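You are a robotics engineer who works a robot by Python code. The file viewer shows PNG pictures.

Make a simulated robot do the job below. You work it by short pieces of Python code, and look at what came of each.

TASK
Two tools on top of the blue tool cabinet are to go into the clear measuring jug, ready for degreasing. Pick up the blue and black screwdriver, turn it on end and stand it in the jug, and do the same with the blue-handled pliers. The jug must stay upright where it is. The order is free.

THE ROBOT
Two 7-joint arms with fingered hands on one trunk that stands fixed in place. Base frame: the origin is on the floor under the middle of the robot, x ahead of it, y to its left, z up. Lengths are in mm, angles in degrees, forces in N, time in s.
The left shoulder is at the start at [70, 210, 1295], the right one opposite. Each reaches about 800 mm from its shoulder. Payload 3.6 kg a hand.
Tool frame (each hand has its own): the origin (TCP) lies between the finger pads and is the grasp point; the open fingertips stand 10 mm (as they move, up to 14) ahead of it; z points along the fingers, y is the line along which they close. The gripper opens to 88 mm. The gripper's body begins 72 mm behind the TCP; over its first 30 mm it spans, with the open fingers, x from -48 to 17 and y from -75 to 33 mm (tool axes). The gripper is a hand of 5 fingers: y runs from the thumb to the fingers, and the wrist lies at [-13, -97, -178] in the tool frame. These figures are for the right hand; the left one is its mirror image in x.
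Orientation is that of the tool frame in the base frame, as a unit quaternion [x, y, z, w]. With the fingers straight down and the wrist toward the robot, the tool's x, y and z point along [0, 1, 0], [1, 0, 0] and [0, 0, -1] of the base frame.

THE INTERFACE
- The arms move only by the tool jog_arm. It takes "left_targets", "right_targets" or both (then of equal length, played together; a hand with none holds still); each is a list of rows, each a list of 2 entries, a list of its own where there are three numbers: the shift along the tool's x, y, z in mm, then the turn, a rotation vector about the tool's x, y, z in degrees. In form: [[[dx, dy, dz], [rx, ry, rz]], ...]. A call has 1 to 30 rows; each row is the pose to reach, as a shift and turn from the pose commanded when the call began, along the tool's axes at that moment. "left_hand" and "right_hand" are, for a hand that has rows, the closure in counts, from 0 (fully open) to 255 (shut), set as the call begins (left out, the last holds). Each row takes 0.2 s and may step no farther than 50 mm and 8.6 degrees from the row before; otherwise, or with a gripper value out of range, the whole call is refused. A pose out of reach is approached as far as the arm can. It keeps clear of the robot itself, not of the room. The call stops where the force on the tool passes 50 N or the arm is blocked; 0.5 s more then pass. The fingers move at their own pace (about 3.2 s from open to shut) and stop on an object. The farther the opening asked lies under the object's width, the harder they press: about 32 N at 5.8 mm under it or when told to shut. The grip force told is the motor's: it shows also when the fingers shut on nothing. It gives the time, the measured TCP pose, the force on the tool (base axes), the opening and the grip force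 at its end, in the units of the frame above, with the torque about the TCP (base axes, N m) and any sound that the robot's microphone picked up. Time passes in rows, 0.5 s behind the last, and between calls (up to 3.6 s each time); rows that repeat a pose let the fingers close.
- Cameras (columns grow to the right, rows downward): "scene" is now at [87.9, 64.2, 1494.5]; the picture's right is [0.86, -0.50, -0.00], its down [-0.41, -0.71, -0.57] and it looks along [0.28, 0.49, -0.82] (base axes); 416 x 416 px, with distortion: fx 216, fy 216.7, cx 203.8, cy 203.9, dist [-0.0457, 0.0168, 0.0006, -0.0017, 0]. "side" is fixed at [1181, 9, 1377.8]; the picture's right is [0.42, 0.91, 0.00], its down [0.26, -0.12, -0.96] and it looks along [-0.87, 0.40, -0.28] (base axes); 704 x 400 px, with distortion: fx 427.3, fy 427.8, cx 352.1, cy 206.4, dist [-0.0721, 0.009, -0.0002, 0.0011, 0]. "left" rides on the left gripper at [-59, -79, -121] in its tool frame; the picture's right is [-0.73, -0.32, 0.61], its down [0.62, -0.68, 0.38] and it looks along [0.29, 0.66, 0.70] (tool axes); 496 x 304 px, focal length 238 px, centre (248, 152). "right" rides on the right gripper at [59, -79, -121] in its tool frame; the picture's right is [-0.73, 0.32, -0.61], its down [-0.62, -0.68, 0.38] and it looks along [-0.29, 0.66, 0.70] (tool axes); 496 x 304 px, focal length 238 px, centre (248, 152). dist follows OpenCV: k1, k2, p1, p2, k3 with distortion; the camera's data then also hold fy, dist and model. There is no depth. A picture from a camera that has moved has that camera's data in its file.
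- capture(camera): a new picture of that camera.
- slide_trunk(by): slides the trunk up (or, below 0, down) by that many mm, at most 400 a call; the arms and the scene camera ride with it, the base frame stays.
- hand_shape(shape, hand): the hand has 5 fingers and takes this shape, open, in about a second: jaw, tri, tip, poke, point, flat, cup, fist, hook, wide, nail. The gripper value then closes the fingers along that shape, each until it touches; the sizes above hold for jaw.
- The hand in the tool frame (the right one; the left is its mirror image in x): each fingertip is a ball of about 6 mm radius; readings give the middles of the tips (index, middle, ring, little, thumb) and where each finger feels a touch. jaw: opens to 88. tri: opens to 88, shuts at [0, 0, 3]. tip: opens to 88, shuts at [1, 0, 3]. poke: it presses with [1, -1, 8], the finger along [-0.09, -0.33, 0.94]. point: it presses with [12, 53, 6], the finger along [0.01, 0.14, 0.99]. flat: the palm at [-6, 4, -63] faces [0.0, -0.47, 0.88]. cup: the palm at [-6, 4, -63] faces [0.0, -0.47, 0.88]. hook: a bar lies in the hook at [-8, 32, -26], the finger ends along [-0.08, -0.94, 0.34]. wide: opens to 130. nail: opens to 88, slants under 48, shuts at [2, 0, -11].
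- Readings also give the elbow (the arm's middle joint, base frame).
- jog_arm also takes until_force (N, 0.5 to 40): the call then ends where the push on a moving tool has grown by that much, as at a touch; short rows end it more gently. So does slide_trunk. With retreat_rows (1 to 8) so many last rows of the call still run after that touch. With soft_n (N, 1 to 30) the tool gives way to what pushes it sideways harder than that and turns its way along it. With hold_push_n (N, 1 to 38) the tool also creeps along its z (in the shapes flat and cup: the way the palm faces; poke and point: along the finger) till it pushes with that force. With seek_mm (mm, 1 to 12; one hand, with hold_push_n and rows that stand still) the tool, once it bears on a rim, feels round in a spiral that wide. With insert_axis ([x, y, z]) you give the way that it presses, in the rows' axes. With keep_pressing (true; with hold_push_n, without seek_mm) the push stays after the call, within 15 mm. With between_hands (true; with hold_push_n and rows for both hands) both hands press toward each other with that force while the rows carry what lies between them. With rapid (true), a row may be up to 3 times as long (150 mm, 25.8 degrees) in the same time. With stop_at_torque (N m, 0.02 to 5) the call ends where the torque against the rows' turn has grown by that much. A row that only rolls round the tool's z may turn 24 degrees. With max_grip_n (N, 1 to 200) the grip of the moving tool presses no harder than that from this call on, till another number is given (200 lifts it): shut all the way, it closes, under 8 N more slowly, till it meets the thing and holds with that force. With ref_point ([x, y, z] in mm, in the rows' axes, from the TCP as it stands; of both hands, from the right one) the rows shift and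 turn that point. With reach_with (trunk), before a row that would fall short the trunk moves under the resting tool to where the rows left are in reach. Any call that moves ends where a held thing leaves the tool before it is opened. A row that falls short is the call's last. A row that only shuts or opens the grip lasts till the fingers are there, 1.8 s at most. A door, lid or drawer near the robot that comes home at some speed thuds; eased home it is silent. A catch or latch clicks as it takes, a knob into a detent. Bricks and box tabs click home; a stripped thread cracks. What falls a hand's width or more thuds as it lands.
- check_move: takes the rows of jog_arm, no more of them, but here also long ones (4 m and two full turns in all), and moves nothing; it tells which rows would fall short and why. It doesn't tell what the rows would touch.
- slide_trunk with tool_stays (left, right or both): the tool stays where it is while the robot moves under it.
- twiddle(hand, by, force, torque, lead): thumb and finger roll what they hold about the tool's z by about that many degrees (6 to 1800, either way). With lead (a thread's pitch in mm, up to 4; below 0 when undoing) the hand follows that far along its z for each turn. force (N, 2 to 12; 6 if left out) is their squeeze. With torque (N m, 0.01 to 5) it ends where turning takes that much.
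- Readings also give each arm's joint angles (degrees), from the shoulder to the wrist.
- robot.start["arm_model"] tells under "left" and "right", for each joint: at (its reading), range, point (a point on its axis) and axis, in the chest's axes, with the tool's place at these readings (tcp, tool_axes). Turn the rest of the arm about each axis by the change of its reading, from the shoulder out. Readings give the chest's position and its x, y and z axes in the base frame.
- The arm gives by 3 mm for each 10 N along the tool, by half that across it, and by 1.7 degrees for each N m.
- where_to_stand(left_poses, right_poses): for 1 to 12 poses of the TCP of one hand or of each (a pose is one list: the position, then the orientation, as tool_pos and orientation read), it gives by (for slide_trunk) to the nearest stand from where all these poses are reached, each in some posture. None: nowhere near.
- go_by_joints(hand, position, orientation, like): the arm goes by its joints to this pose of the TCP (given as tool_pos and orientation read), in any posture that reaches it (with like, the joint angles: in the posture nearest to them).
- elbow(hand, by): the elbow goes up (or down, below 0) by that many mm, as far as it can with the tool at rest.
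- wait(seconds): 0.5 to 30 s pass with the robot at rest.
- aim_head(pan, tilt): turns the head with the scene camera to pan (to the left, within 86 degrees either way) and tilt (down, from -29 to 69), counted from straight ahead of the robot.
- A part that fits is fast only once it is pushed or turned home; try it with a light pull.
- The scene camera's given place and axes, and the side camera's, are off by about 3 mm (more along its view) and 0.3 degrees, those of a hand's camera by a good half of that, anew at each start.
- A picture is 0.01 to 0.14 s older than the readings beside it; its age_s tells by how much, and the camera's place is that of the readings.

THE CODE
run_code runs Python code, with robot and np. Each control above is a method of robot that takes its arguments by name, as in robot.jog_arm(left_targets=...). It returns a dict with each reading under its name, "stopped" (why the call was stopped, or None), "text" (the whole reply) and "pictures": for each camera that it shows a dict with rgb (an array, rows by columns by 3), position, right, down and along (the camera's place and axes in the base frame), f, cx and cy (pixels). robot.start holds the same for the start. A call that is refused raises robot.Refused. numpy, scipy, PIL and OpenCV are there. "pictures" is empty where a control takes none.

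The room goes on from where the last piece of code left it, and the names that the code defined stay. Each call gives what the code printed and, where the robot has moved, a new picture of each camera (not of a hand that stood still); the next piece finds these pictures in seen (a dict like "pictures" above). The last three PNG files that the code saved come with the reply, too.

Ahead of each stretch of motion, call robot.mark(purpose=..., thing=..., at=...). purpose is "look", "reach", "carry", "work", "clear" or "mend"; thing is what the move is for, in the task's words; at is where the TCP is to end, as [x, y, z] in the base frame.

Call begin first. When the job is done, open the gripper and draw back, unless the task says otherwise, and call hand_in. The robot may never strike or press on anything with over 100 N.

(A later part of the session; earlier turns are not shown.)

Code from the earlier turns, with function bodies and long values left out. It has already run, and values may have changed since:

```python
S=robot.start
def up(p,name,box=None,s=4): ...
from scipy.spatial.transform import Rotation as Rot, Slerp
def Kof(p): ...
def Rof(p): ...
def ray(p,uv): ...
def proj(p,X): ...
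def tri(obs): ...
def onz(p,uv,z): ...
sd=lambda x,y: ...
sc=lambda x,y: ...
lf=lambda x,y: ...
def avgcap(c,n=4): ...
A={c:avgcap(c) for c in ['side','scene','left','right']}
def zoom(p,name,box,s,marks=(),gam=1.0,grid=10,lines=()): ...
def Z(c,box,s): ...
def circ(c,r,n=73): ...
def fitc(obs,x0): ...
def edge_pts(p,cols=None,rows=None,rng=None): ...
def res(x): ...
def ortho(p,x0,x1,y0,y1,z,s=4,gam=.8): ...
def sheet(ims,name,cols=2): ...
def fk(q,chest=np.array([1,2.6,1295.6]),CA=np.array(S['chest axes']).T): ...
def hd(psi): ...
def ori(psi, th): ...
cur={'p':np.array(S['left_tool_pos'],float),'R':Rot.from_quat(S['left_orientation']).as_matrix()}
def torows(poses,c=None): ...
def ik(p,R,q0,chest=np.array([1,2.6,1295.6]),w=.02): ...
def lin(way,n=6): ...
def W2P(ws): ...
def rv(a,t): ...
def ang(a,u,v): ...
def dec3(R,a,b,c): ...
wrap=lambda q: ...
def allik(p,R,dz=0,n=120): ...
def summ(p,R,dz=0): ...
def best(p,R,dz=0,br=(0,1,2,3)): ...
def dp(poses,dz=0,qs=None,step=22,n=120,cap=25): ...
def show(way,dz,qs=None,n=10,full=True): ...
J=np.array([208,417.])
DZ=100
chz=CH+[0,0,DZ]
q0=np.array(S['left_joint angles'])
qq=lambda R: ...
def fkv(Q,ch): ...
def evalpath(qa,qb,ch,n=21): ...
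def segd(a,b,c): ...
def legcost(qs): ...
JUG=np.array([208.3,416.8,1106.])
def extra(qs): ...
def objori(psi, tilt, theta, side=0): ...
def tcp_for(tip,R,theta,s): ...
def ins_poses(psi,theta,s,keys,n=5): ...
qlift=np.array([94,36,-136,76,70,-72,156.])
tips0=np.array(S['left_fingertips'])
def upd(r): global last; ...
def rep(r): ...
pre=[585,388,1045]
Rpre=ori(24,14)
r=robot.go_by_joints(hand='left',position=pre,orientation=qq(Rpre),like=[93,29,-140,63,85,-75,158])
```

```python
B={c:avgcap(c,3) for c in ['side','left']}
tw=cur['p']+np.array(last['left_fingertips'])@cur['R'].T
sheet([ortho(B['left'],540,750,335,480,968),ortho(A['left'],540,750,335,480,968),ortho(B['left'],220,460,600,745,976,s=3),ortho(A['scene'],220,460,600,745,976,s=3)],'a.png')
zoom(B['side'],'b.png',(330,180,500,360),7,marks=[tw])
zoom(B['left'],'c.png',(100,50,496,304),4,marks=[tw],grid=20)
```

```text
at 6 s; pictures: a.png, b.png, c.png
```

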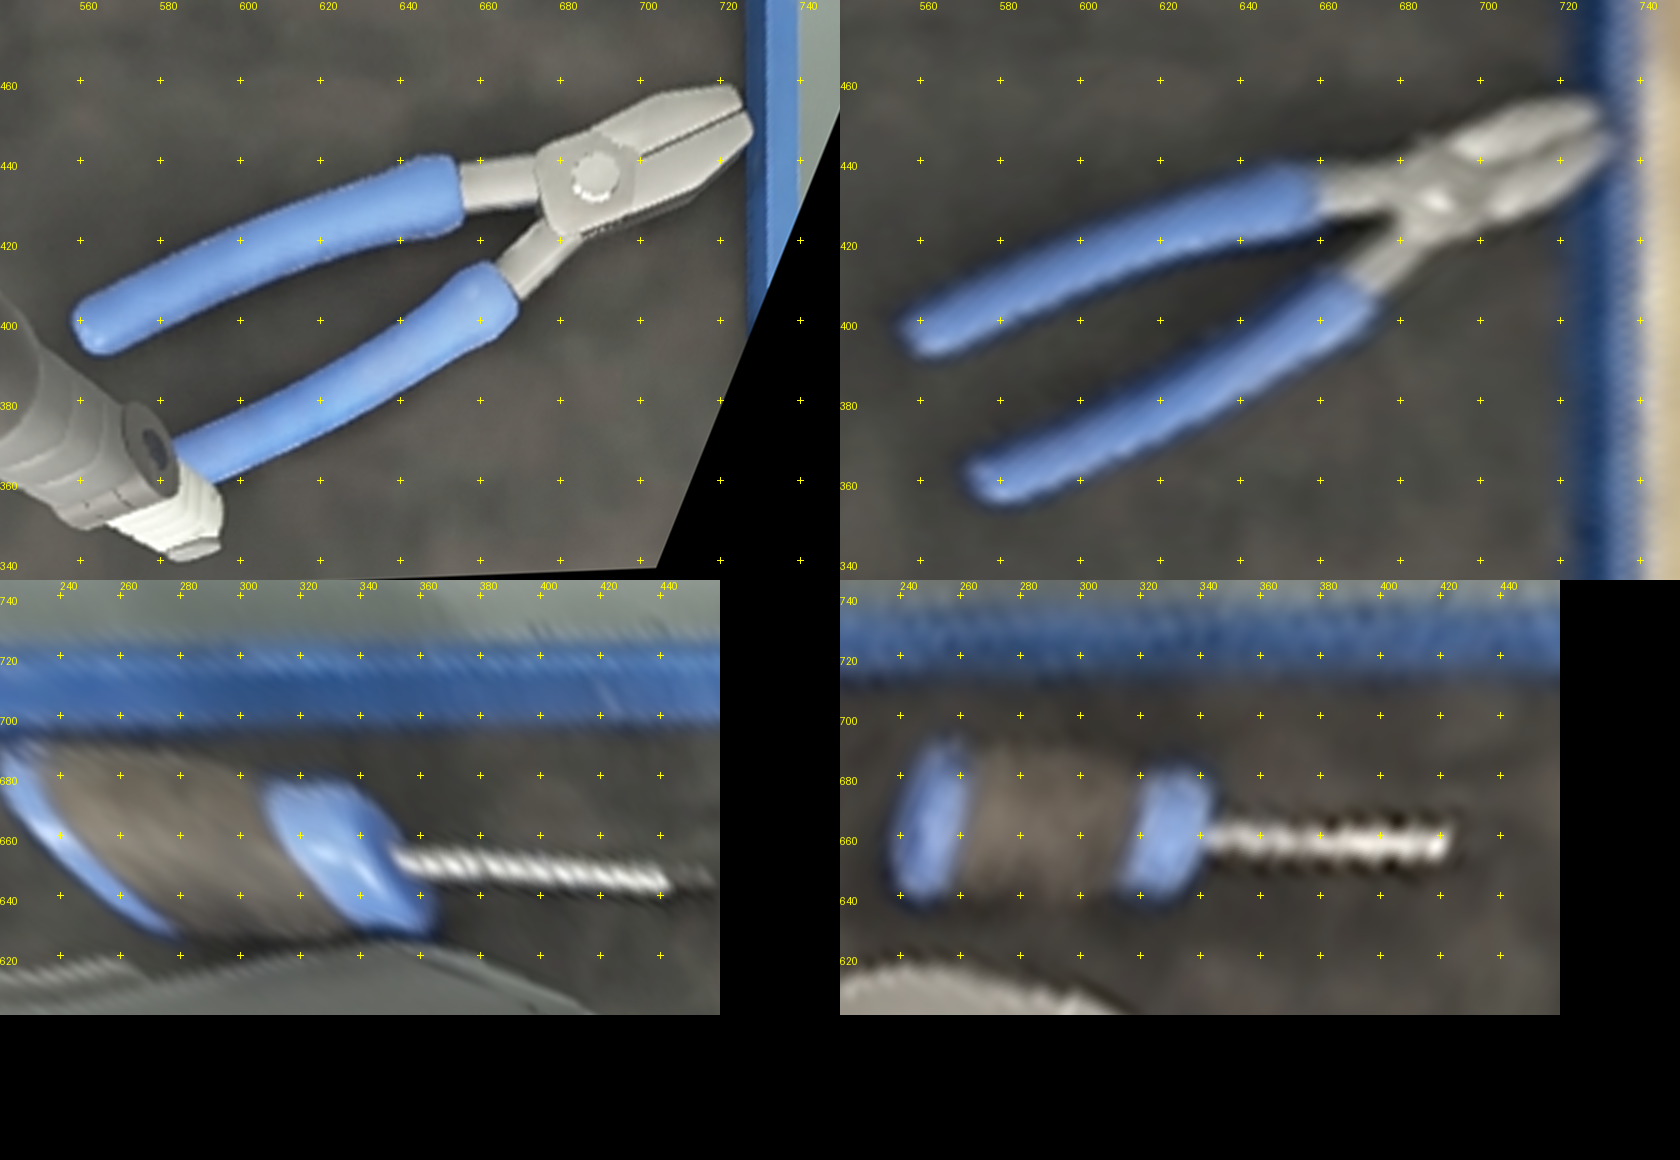

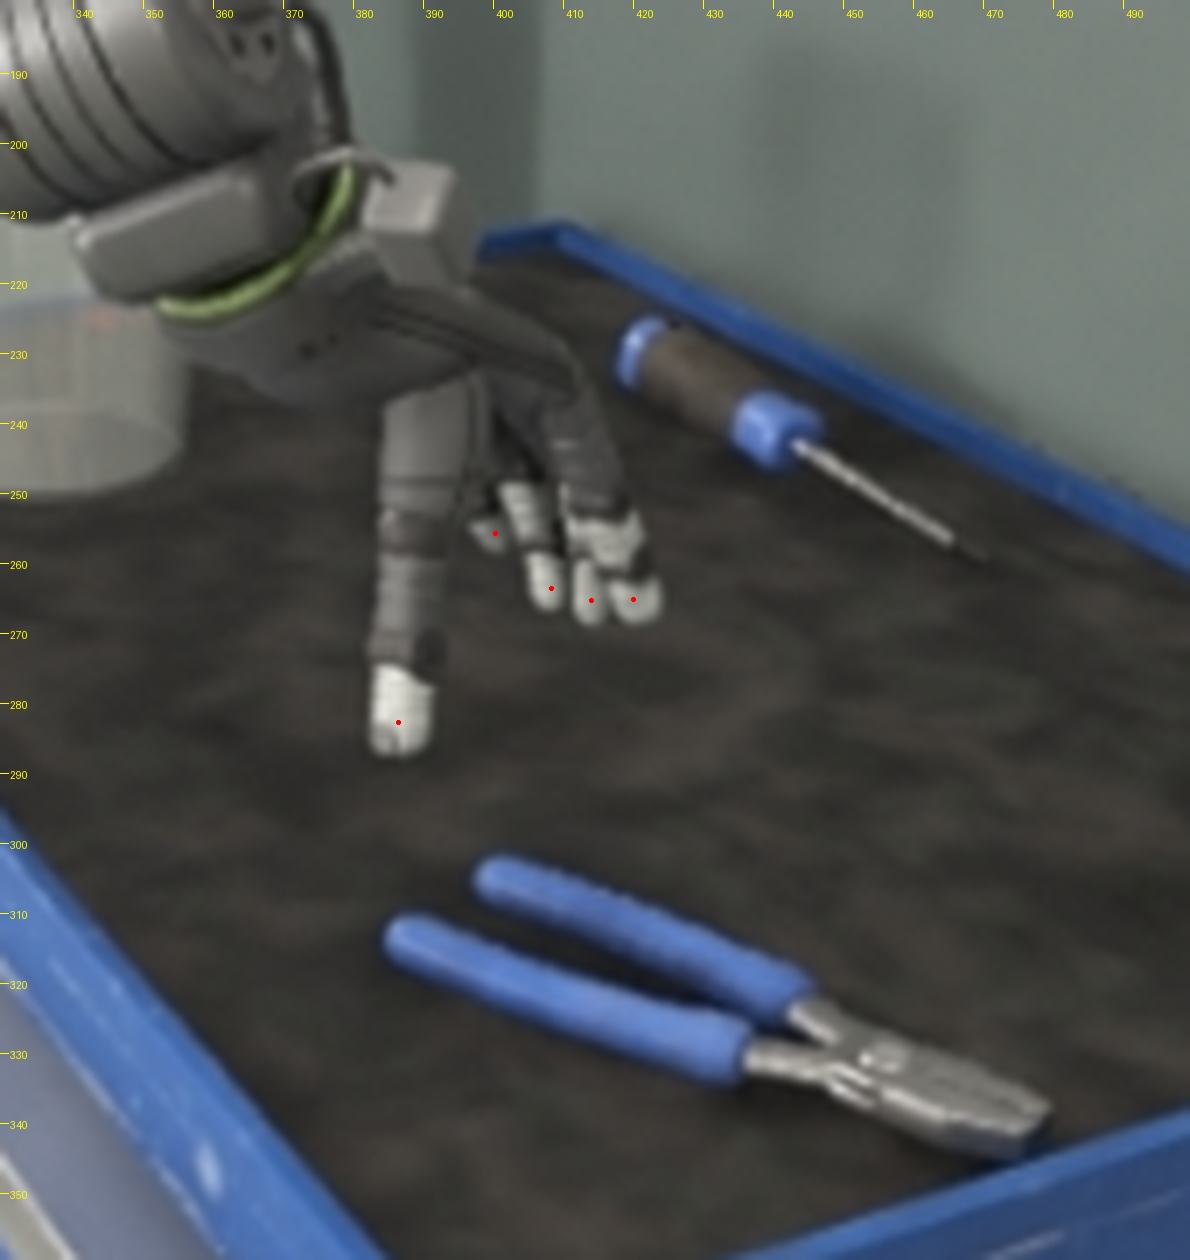

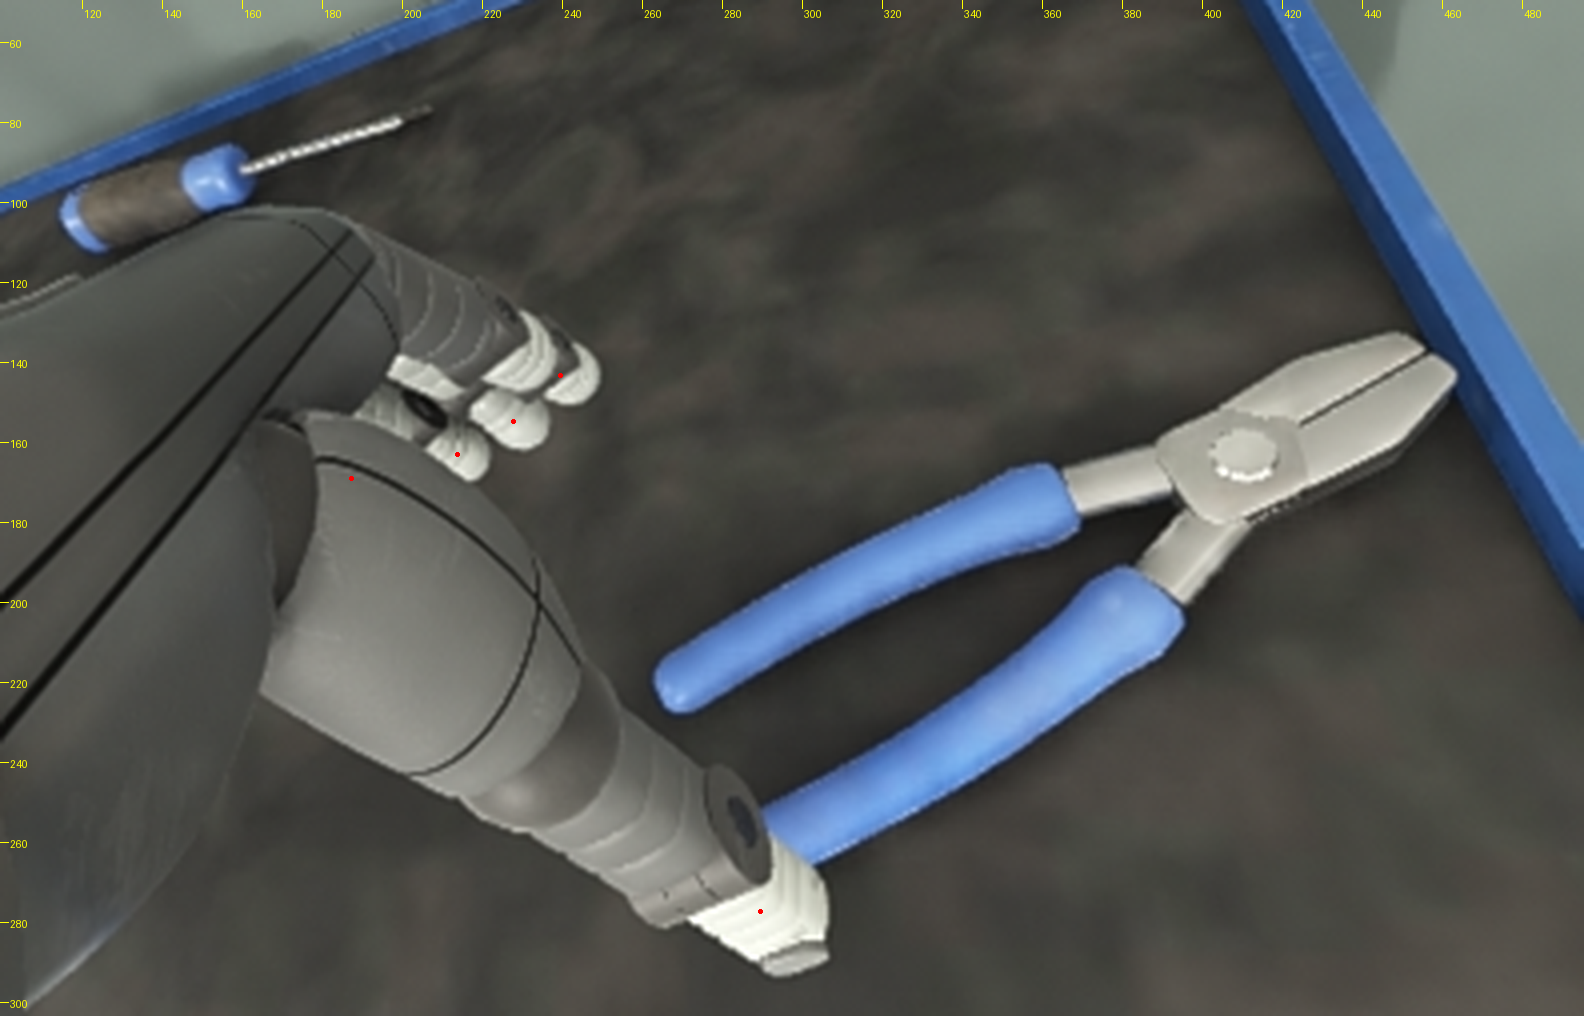

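```python
def smooth(n): t=np.arange(1,n+1)/n; return .5*t+.5*(3*t**2-2*t**3)
def seg(p0,R0,p1,R1,n,ease=True):
    sl=Slerp([0,1],Rot.from_matrix([R0,R1])); ts=smooth(n) if ease else np.arange(1,n+1)/n
    return [(np.array(p0)*(1-t)+np.array(p1)*t,sl(min(t,1)).as_matrix()) for t in ts]
def jog(poses,**k):
    r=robot.jog_arm(left_targets=torows(poses),**k); upd(r); return r
cnt=lambda w:int(round(255*(1-w/88)))
Rg=ori(24.5,14); g=np.array([590,389.3,980.])
ps=seg(cur['p'],cur['R'],g,Rg,6)
chk=robot.check_move(left_targets=torows(ps+[(g-[0,0,12],Rg)]+W2P(lin([[*g,24.5,14],[580,385,1030,20,12],[520,390,1130,-20,5]],4)))); print(chk['text'])
if 'every row' in chk['text']:
    r=jog(ps,left_hand=cnt(70)); print(r['left_tool_pos'],r['left_ft_force'],r['left_fingertips'])
    if r['left_ft_force'][2]<2:
        r=jog(seg(cur['p'],cur['R'],g-[0,0,12],Rg,8,False),until_force=2)
    rep(r)
```

```text
every row is in reach
left fingertips at the last pose, as now bent (base frame): [[542.0, 434.0, 1128.0], [530.0, 440.0, 1125.0], [516.0, 445.0, 1127.0], [502.0, 448.0, 1142.0], [504.0, 343.0, 1128.0]]
[590.8, 389.0, 980.1] [-0.2, 0.1, 2.8] [[-5.8, 41.8, 3.4], [10.1, 41.5, 3.7], [23.2, 41.1, 0.7], [35.2, 39.6, -12.1], [-0.3, -41.3, 2.4]]
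time_s: 7.4
left_tool_pos: [590.8, 389.0, 980.1]
left_orientation: [-0.207, 0.971, 0.025, 0.121]
left_ft_force: [-0.2, 0.1, 2.8]
left_wrist_torque: [0.16, 0.06, 0.04]
left_grip_width: 68.6
left_grasp_force: 0.0
left_shape: jaw
left_fingertips: [[-5.8, 41.8, 3.4], [10.1, 41.5, 3.7], [23.2, 41.1, 0.7], [35.2, 39.6, -12.1], [-0.3, -41.3, 2.4]]
left_touch: [[-2.2, 46.3, 8.4], -, -, -, -]
left_joint angles: [81.1, 25.4, -133.5, 50.5, 80.3, -71.9, 156.1]
left_elbow: [346.4, 323.6, 1331.4]
left joints allow a turn about the tool's z of: [140.0, -20.0]
trunk travel left (down, up): [-931.0, 9.0]
chest position: [3.6, 0.1, 1395.3]
chest axes: [[1.0, 0.0, -0.0027], [0.0, 1.0, -0.0006], [0.0027, 0.0006, 1.0]]
head pan, tilt: [59.9, 55.3]
at 7 s; pictures: scene, left, side
```

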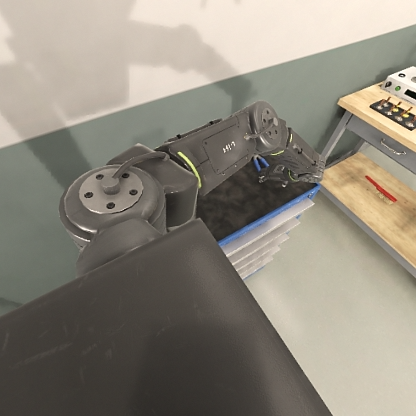

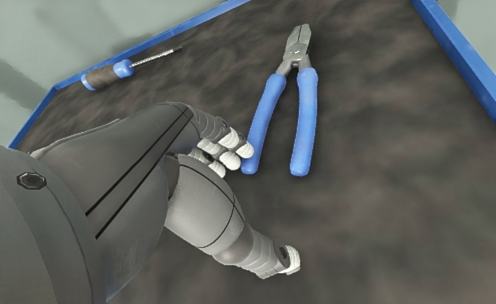

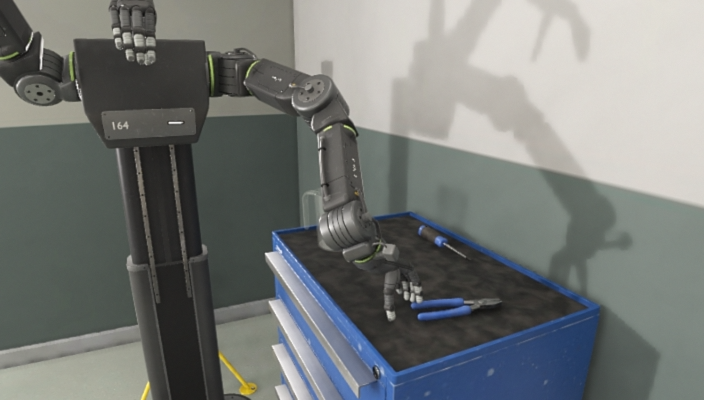

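```python
print(last['text'])
C={c:avgcap(c,3) for c in ['side','left']}
tw=cur['p']+np.array(last['left_fingertips'])@cur['R'].T; print(tw)
sheet([ortho(C['left'],520,720,380,620,968),ortho(C['side'],520,720,380,620,968)],'a.png')
zoom(C['side'],'b.png',(360,250,520,350),8,marks=[tw])
zoom(C['left'],'c.png',(160,10,360,290),4,marks=[tw],grid=20)
```

```text
time_s: 7.4
left_tool_pos: [590.8, 389.0, 980.1]
left_orientation: [-0.207, 0.971, 0.025, 0.121]
left_ft_force: [-0.2, 0.1, 2.8]
left_wrist_torque: [0.16, 0.06, 0.04]
left_grip_width: 68.6
left_grasp_force: 0.0
left_shape: jaw
left_fingertips: [[-5.8, 41.8, 3.4], [10.1, 41.5, 3.7], [23.2, 41.1, 0.7], [35.2, 39.6, -12.1], [-0.3, -41.3, 2.4]]
left_touch: [[-2.2, 46.3, 8.4], -, -, -, -]
left_joint angles: [81.1, 25.4, -133.5, 50.5, 80.3, -71.9, 156.1]
left_elbow: [346.4, 323.6, 1331.4]
right_tool_pos: [410.7, 7.7, 1414.7]
right_orientation: [0.707, 0.707, -0.001, 0.0]
right_ft_force: [0.4, -0.4, 0.1]
right_wrist_torque: [-0.04, 0.0, 0.02]
right_grip_width: 87.8
right_grasp_force: 0.0
right_shape: jaw
right_fingertips: [[5.0, 48.8, 2.3], [-8.8, 50.1, 3.2], [-23.1, 50.2, 0.0], [-34.9, 48.3, -16.1], [-0.2, -50.0, 1.4]]
right_joint angles: [139.2, 20.9, -99.7, 114.3, 98.3, -80.6, 91.7]
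right_elbow: [269.1, -292.9, 1618.9]
left joints allow a turn about the tool's z of: [140.0, -20.0]
trunk travel left (down, up): [-931.0, 9.0]
chest position: [3.6, 0.1, 1395.3]
chest axes: [[1.0, 0.0, -0.0027], [0.0, 1.0, -0.0006], [0.0027, 0.0006, 1.0]]
head pan, tilt: [59.9, 55.3]
[[579.7 429.8 978.2]
 [565.8 423.3 974. ]
 [553.7 417.4 973.7]
 [540.8 410.  983.1]
 [608.4 351.6 977.9]]
at 7 s; pictures: a.png, b.png, c.png
```

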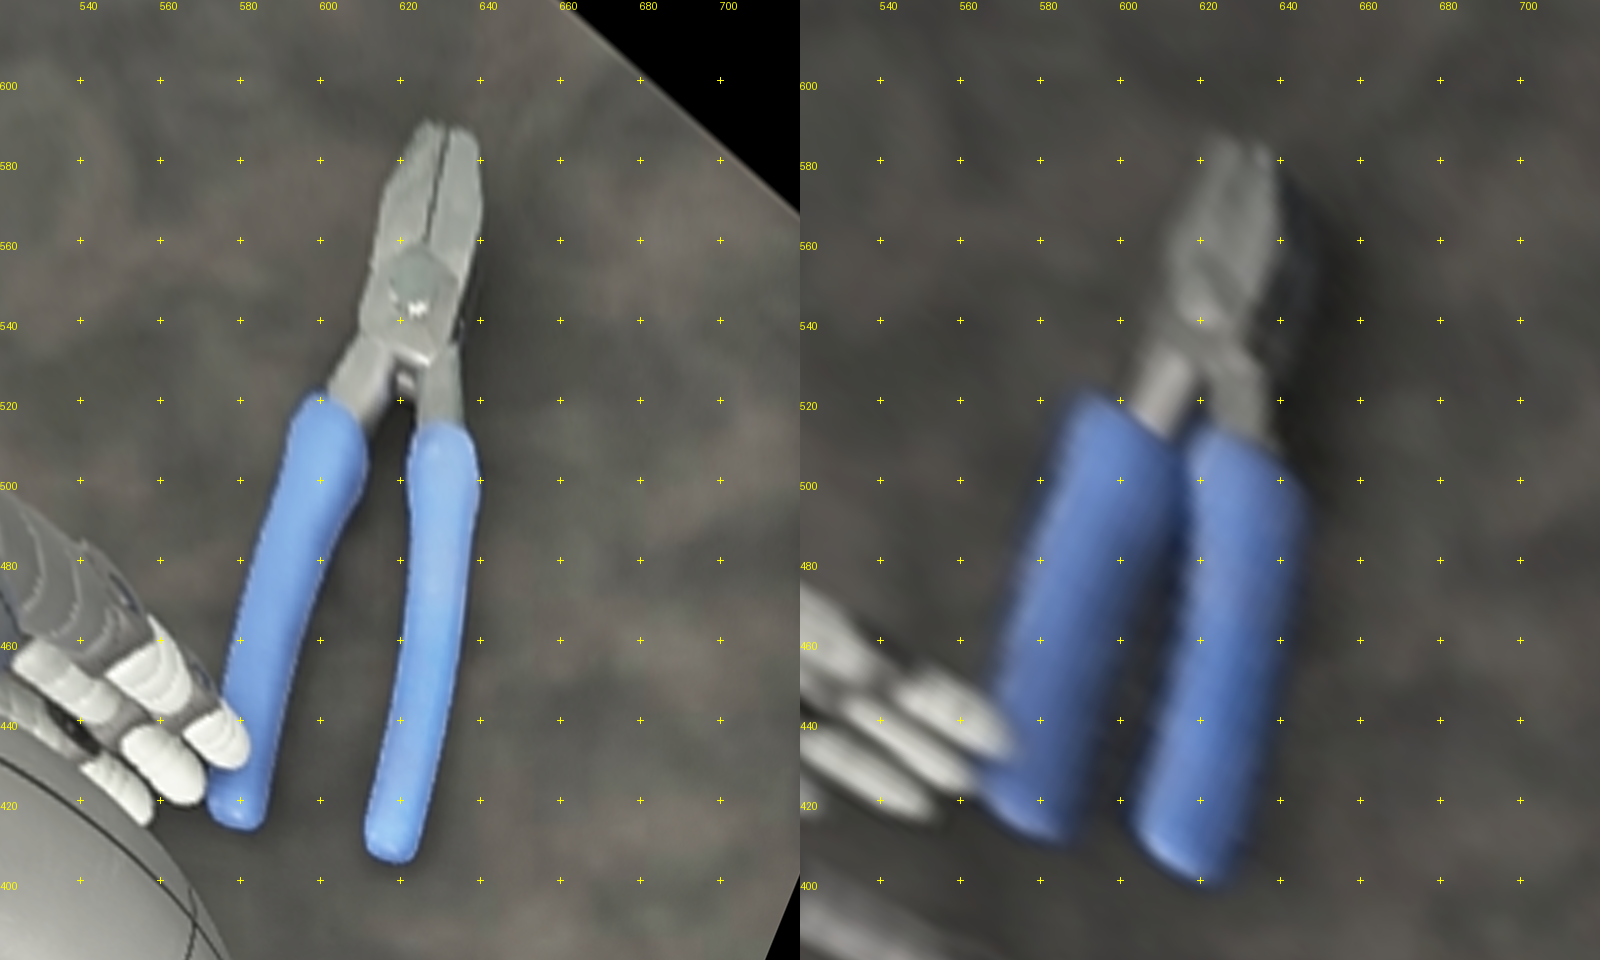

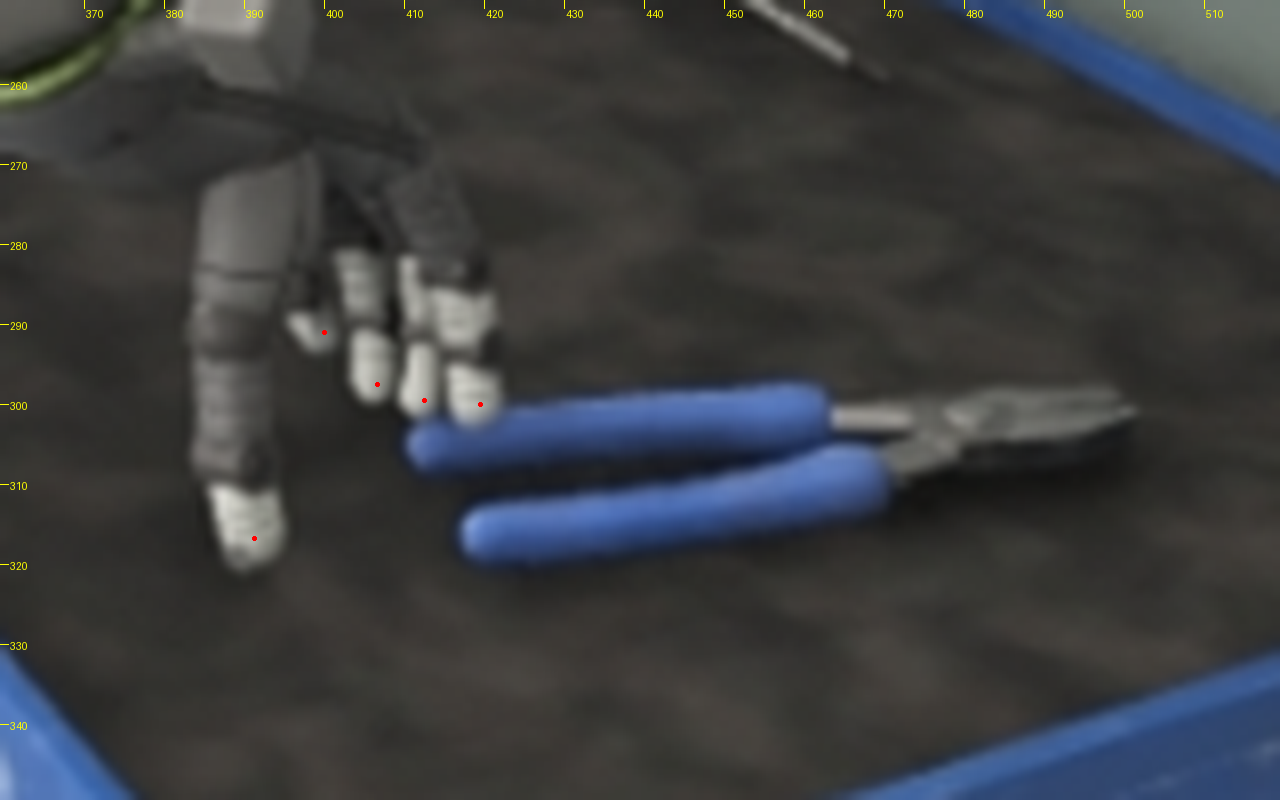

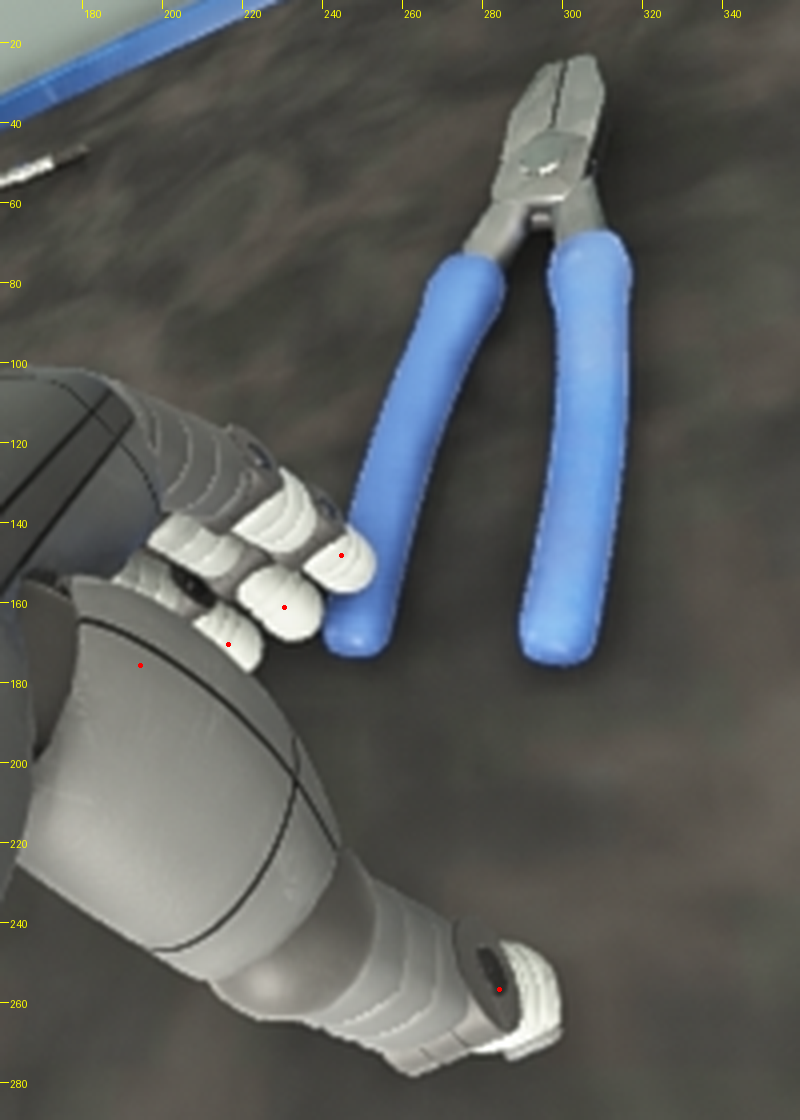

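```python
print('sign-',summ([602,437,972],ori(79.5,14),DZ)); print('sign+',summ([600,428,972],ori(-100.5,-3),DZ))
def objori2(psi,tilt,theta,side=0):
    return Rot.from_rotvec(hd(psi)*np.radians(side)).as_matrix()@ori(psi,90-tilt-theta)
def ins2(psi,theta,s,keys,n=5):
    o=[]
    for z,tilt,off,side in [np.array(keys[0],float)]+lin(keys,n):
        R=objori2(psi,tilt,theta,side); a=R@np.array([np.cos(np.radians(theta)),0,np.sin(np.radians(theta))])
        o.append((np.r_[J,z]-hd(psi)*off-a*s,R))
    return o
for psi in (-110,-95,-80,-65,-50):
  for side in (-12,0,12):
    ps=ins2(psi,5,158,[(1130,25,0,side),(1045,24,25,side/2),(964,22,34,0)],4)
    r=dp(ps,DZ)
    if r is None: print(psi,side,'out'); continue
    v,o=r; print(psi,side,round(v),'min',round(min(x[1] for x in o)),o[0][0].round(),o[0][2].round(),o[-1][0].round(),o[-1][2].round())
```

```text
sign- out
sign+ 
     b0 sw [(-180, -42), (42, 177)] best 55 [ 57  53 -83  57  87 -26 -10] el [ 246  438 1286]
     b1 sw [(-180, -81), (-75, -36), (42, 117), (174, 177)] best 25 [ 76   2 121  57 131  51  79] el [ 362  247 1307]
-110 -12 6 min 11 [ 18. 135. -68. 123.   8.  65. 124.] [  18.  447. 1588.] [ 22. 105. -89.  97.  10.  70.  99.] [  52.  515. 1442.]
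-110 0 7 min 10 [ 36. 134. -83. 122.   3.  71. 118.] [ -43.  451. 1554.] [  39.  105. -102.   97.    4.   69.  104.] [  32.  515. 1433.]
-110 12 20 min 3 [ 51. 135. -96. 120.   1.  78. 111.] [ -86.  447. 1518.] [  48.  105. -107.   97.    1.   69.  106.] [  23.  514. 1427.]
-95 -12 6 min 10 [ 26. 137. -74. 127.  13.  56. 128.] [ -13.  441. 1585.] [  33.  108. -103.  103.   21.   63.   95.] [  27.  511. 1451.]
-95 0 6 min 8 [ 33. 139. -86. 128.  16.  61. 113.] [ -47.  433. 1576.] [  40.  109. -108.  103.   18.   62.   97.] [  16.  510. 1447.]
-95 12 5 min 8 [ 30. 139. -96. 127.  23.  71.  91.] [ -41.  433. 1579.] [  40.  109. -108.  103.   18.   62.   97.] [  16.  510. 1447.]
-80 -12 9 min 9 [ 54. 138. -86. 131.  -5.  43. 155.] [ -97.  439. 1521.] [  87.  129. -133.  110.   -8.   49.  124.] [-107.  463. 1385.]
-80 0 12 min 3 [ 23. 144. -88. 134.  37.  57.  98.] [ -19.  416. 1609.] [  33.  111. -109.  110.   38.   58.   84.] [  16.  507. 1462.]
-80 12 7 min 6 [ 13. 141. -97. 135.  45.  72.  72.] [  15.  426. 1610.] [  19.  110. -100.  110.   44.   61.   80.] [  39.  509. 1467.]
-65 -12 9 min 8 [-55.  31.  77. 136. 111. -70.  42.] [-128.  395. 1247.] [-50.  11.  58. 117. 112. -68.  -6.] [-146.  296. 1193.]
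-65 0 18 min 3 [-56.  20.  79. 141. 116. -65.  26.] [-160.  341. 1237.] [-50.  11.  58. 117. 112. -68.  -6.] [-146.  296. 1193.]
-65 12 29 min 1 [  12.  143. -101.  143.   60.   69.   63.] [  15.  419. 1617.] [  19.  111. -105.  117.   62.   61.   68.] [  36.  508. 1472.]
-50 -12 31 min 2 [-50.  26.  78. 142.  97. -68.  56.] [-127.  370. 1220.] [-45.  -1.  62. 124. 100. -64.   3.] [-136.  231. 1167.]
-50 0 out
-50 12 out
at 7 s; pictures: none, as the robot has not moved
```

```python
robot.mark(purpose='mend',thing='blue-handled pliers',at=[600,430,1008])
from scipy.interpolate import PchipInterpolator
def spline(keys,ts,n=None):
    f=PchipInterpolator(ts,np.array(keys,float)); return f(np.arange(1,ts[-1]+1))
ws=spline([[*cur['p'],24.3,14.2],[591,390,1002,22,13],[593,398,1016,1,10],[600,428,1013,-88,-1],[600.5,430,1008,-100.5,-2]],[0,2,5,16,18])
ps=W2P(ws)
chk=robot.check_move(left_targets=torows(ps)); print(chk['text'])
if 'every row' in chk['text']:
    r=jog(ps); rep(r)
    C={c:avgcap(c,3) for c in ['side','left']}
    sheet([ortho(C['left'],520,720,380,620,967),ortho(C['side'],520,720,380,620,967)],'a.png')
```

```text
every row is in reach
left fingertips at the last pose, as now bent (base frame): [[641.0, 418.0, 1004.0], [643.0, 432.0, 1005.0], [645.0, 446.0, 1008.0], [646.0, 459.0, 1021.0], [561.0, 438.0, 1005.0]]
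time_s: 11.8
left_tool_pos: [602.3, 432.2, 1008.2]
left_orientation: [0.767, 0.641, 0.015, -0.012]
left_ft_force: [0.1, -0.4, 0.6]
left_wrist_torque: [-0.02, 0.01, 0.03]
left_grip_width: 68.4
left_grasp_force: 0.1
left_shape: jaw
left_fingertips: [[-5.0, 40.3, 3.2], [10.1, 41.5, 3.7], [23.2, 41.1, 0.7], [35.2, 39.6, -12.1], [-0.3, -41.3, 2.4]]
left_joint angles: [78.4, 56.0, -114.8, 63.6, 102.9, -19.2, -7.2]
left_elbow: [256.4, 448.2, 1342.6]
left joints allow a turn about the tool's z of: [0.0, 0.0]
trunk travel left (down, up): [-931.0, 9.0]
chest position: [3.2, 1.3, 1395.2]
chest axes: [[1.0, 0.0, -0.0027], [0.0, 1.0, -0.0013], [0.0027, 0.0013, 1.0]]
head pan, tilt: [59.9, 55.3]
at 12 s; pictures: scene, left, side, a.png
```

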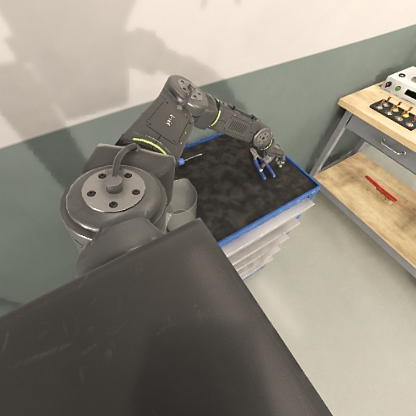

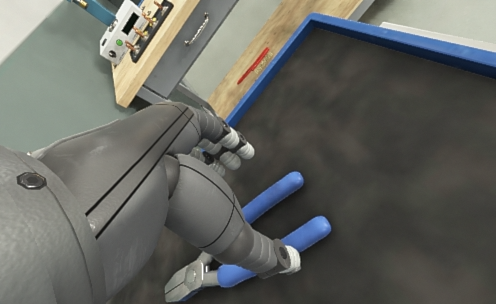

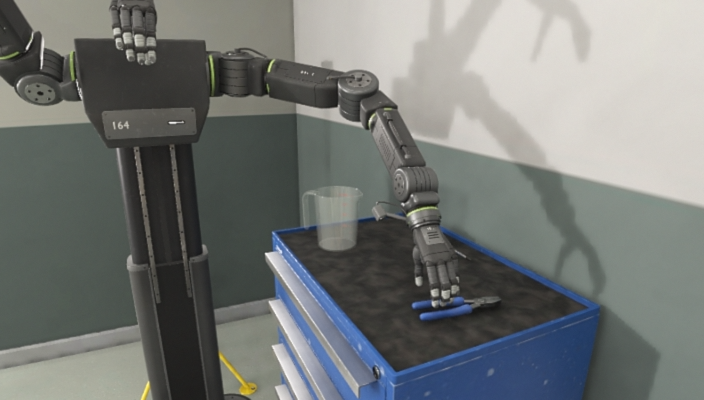

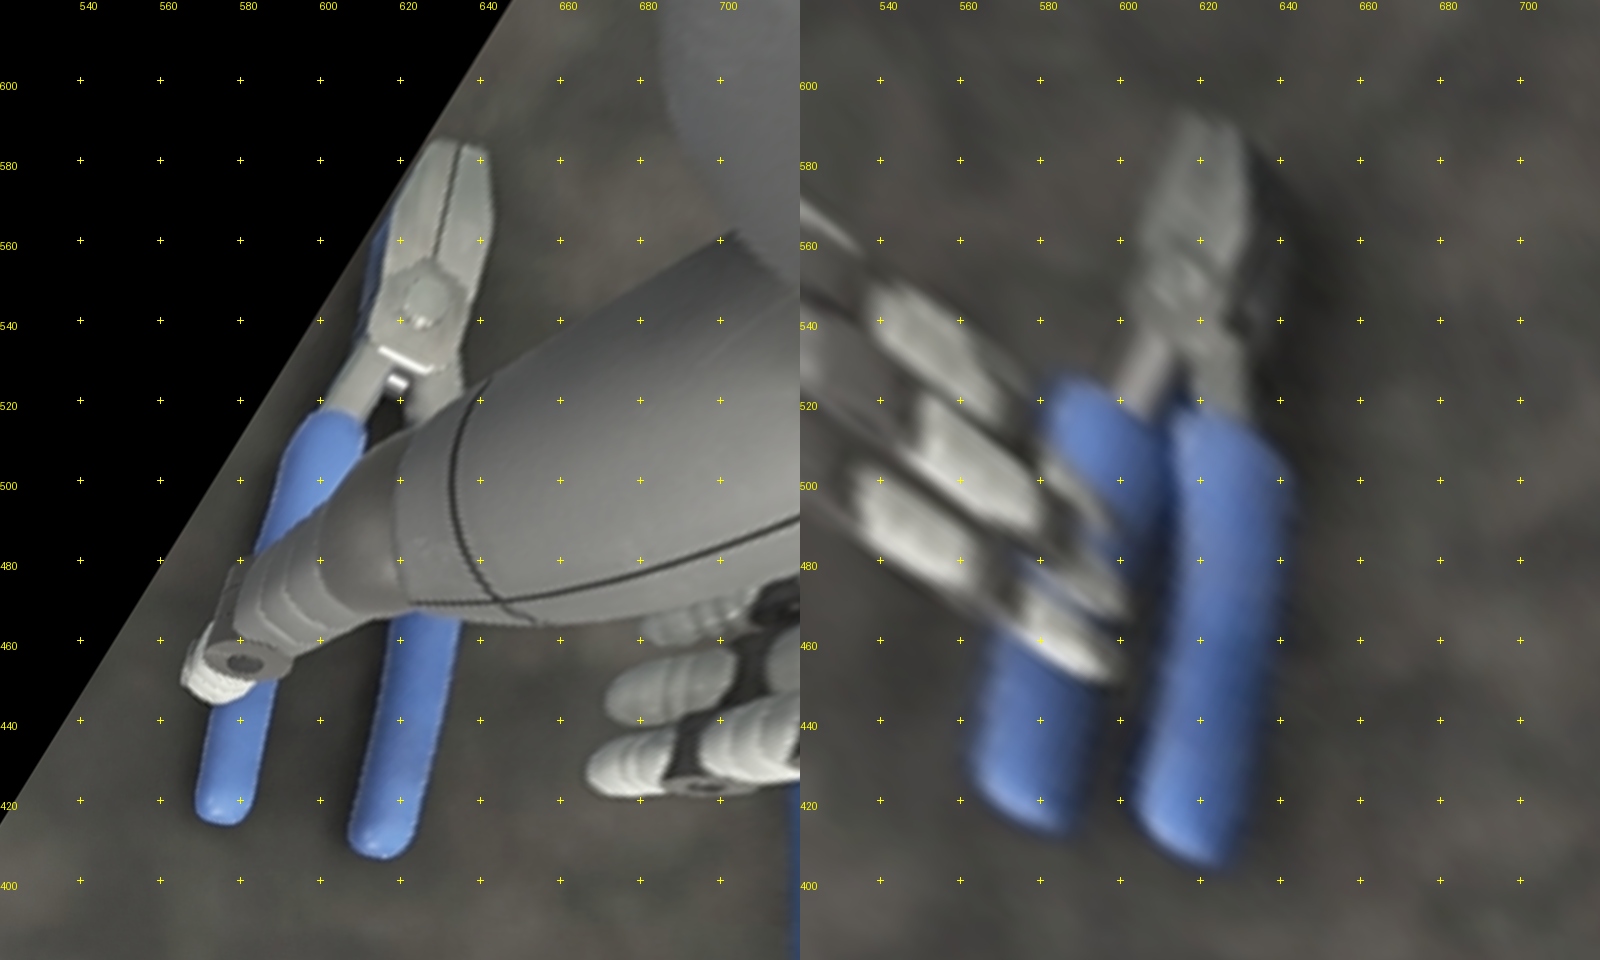

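```python
robot.mark(purpose='reach',thing='blue-handled pliers',at=[599.5,429,970])
Rg=ori(-101.5,-2); g=np.array([599.5,429,980.])
ps=seg(cur['p'],cur['R'],g+[0,0,8],Rg,4,False)+seg(g+[0,0,8],Rg,g-[0,0,4],Rg,3,False)+seg(g-[0,0,4],Rg,g-[0,0,15],Rg,7,False)
r=jog(ps,until_force=2.0); rep(r)
C={c:avgcap(c,3) for c in ['side','left']}
tw=cur['p']+np.array(last['left_fingertips'])@cur['R'].T; print(tw)
zoom(C['side'],'b.png',(380,250,520,350),8,marks=[tw])
zoom(C['left'],'c.png',(160,80,360,300),4,marks=[tw],grid=20)
```

```text
time_s: 14.9
left_tool_pos: [598.1, 427.9, 969.3]
left_orientation: [0.774, 0.633, 0.012, -0.01]
left_ft_force: [-0.5, -0.1, 1.9]
left_wrist_torque: [-0.03, -0.05, -0.02]
left_grip_width: 68.3
left_grasp_force: 0.0
left_shape: jaw
left_fingertips: [[-5.0, 40.3, 3.2], [10.1, 41.5, 3.7], [23.2, 41.1, 0.7], [35.2, 39.6, -12.1], [-0.3, -41.3, 2.4]]
left_touch: [-, [6.0, 42.6, 10.3], -, -, -]
left_joint angles: [69.4, 53.0, -107.7, 57.3, 109.3, -17.9, -17.7]
left_elbow: [257.1, 438.4, 1315.6]
left joints allow a turn about the tool's z of: [0.0, 0.0]
trunk travel left (down, up): [-931.0, 9.0]
chest position: [3.0, 1.2, 1395.2]
chest axes: [[1.0, 0.0, -0.0026], [0.0, 1.0, -0.0012], [0.0026, 0.0012, 1.0]]
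head pan, tilt: [59.9, 55.3]
stopped in row 13 (left hand): the force on the tool changed by as much as was asked; the commanded pose now lies on the row's line, as far along as the tool got
[[636.6 415.1 965.9]
 [640.8 429.7 965.9]
 [643.  442.5 969.3]
 [643.8 454.2 982.5]
 [557.6 435.9 966.9]]
at 15 s; pictures: scene, left, side, b.png, c.png
```

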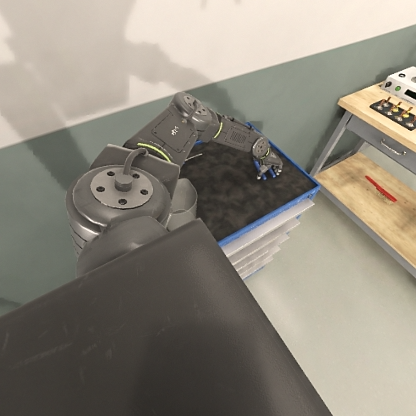

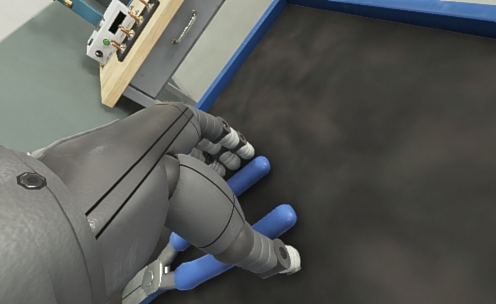

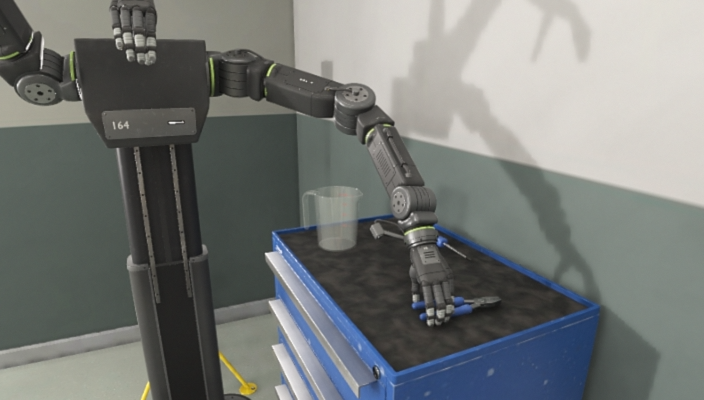

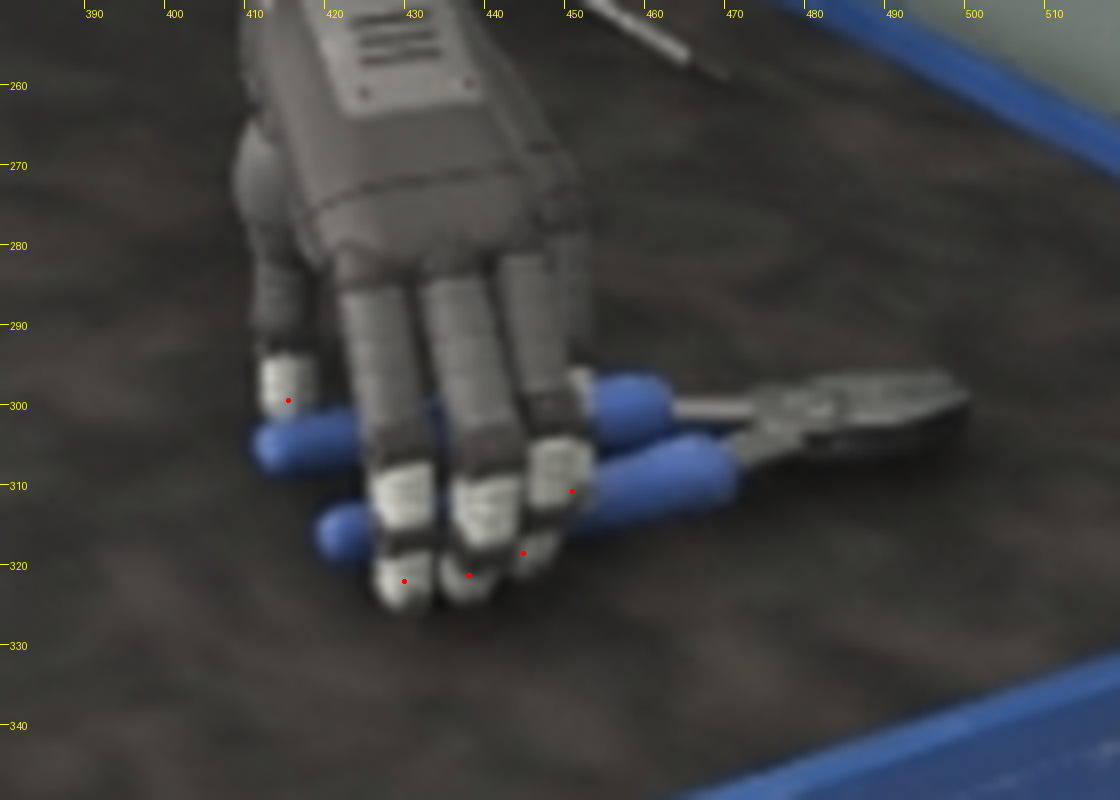

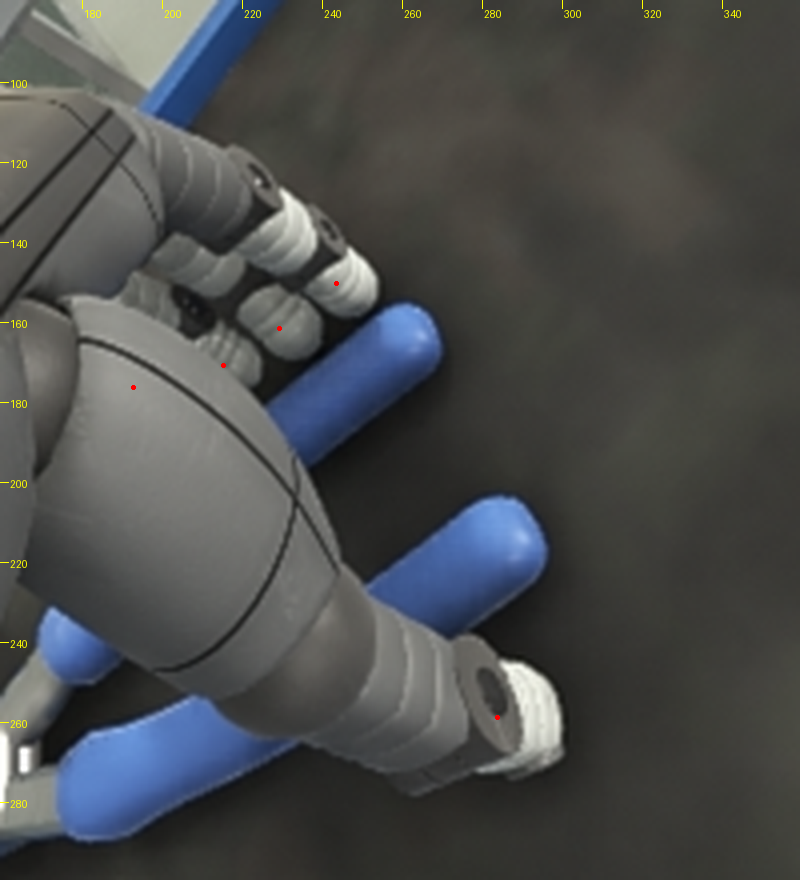

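```python
r=robot.jog_arm(left_targets=[[[0,0,-0.7],[0,0,0]]]*5,left_hand=255); upd(r); rep(r)
C={c:avgcap(c,3) for c in ['side','left']}
tw=cur['p']+np.array(last['left_fingertips'])@cur['R'].T; print(tw)
zoom(C['side'],'b.png',(380,250,520,350),8,marks=[tw])
zoom(C['left'],'c.png',(100,80,360,304),4,marks=[tw],grid=20)
```

```text
time_s: 16.8
left_tool_pos: [597.6, 428.2, 970.6]
left_orientation: [0.774, 0.633, 0.011, -0.011]
left_ft_force: [-0.1, 1.2, 1.8]
left_mean force: [0.05, 0.4, 1.85]
left_wrist_torque: [-0.04, 0.11, -0.06]
left_grip_width: 39.4
left_grasp_force: 31.7
left_shape: jaw
left_fingertips: [[-5.6, 30.9, 2.7], [9.4, 32.0, 3.5], [22.9, 30.9, 0.1], [36.4, 25.8, -10.4], [-0.9, -28.8, 3.3]]
left_touch: [[-5.3, 27.5, 4.0], [9.6, 27.7, 4.6], [23.9, 27.5, 1.2], -, [-0.8, -25.4, 3.6]]
left_joint angles: [69.9, 53.1, -108.0, 57.6, 108.9, -18.2, -17.3]
left_elbow: [258.0, 442.0, 1317.7]
left joints allow a turn about the tool's z of: [0.0, 0.0]
trunk travel left (down, up): [-931.0, 9.0]
chest position: [2.8, 1.5, 1395.3]
chest axes: [[1.0, 0.0001, -0.0024], [-0.0001, 1.0, -0.0014], [0.0024, 0.0014, 1.0]]
head pan, tilt: [59.9, 55.3]
[[626.8 416.7 967.6]
 [630.8 431.2 967.3]
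 [632.4 444.5 971.1]
 [630.1 458.4 982. ]
 [569.2 433.1 967.4]]
at 17 s; pictures: scene, left, side, b.png, c.png
```

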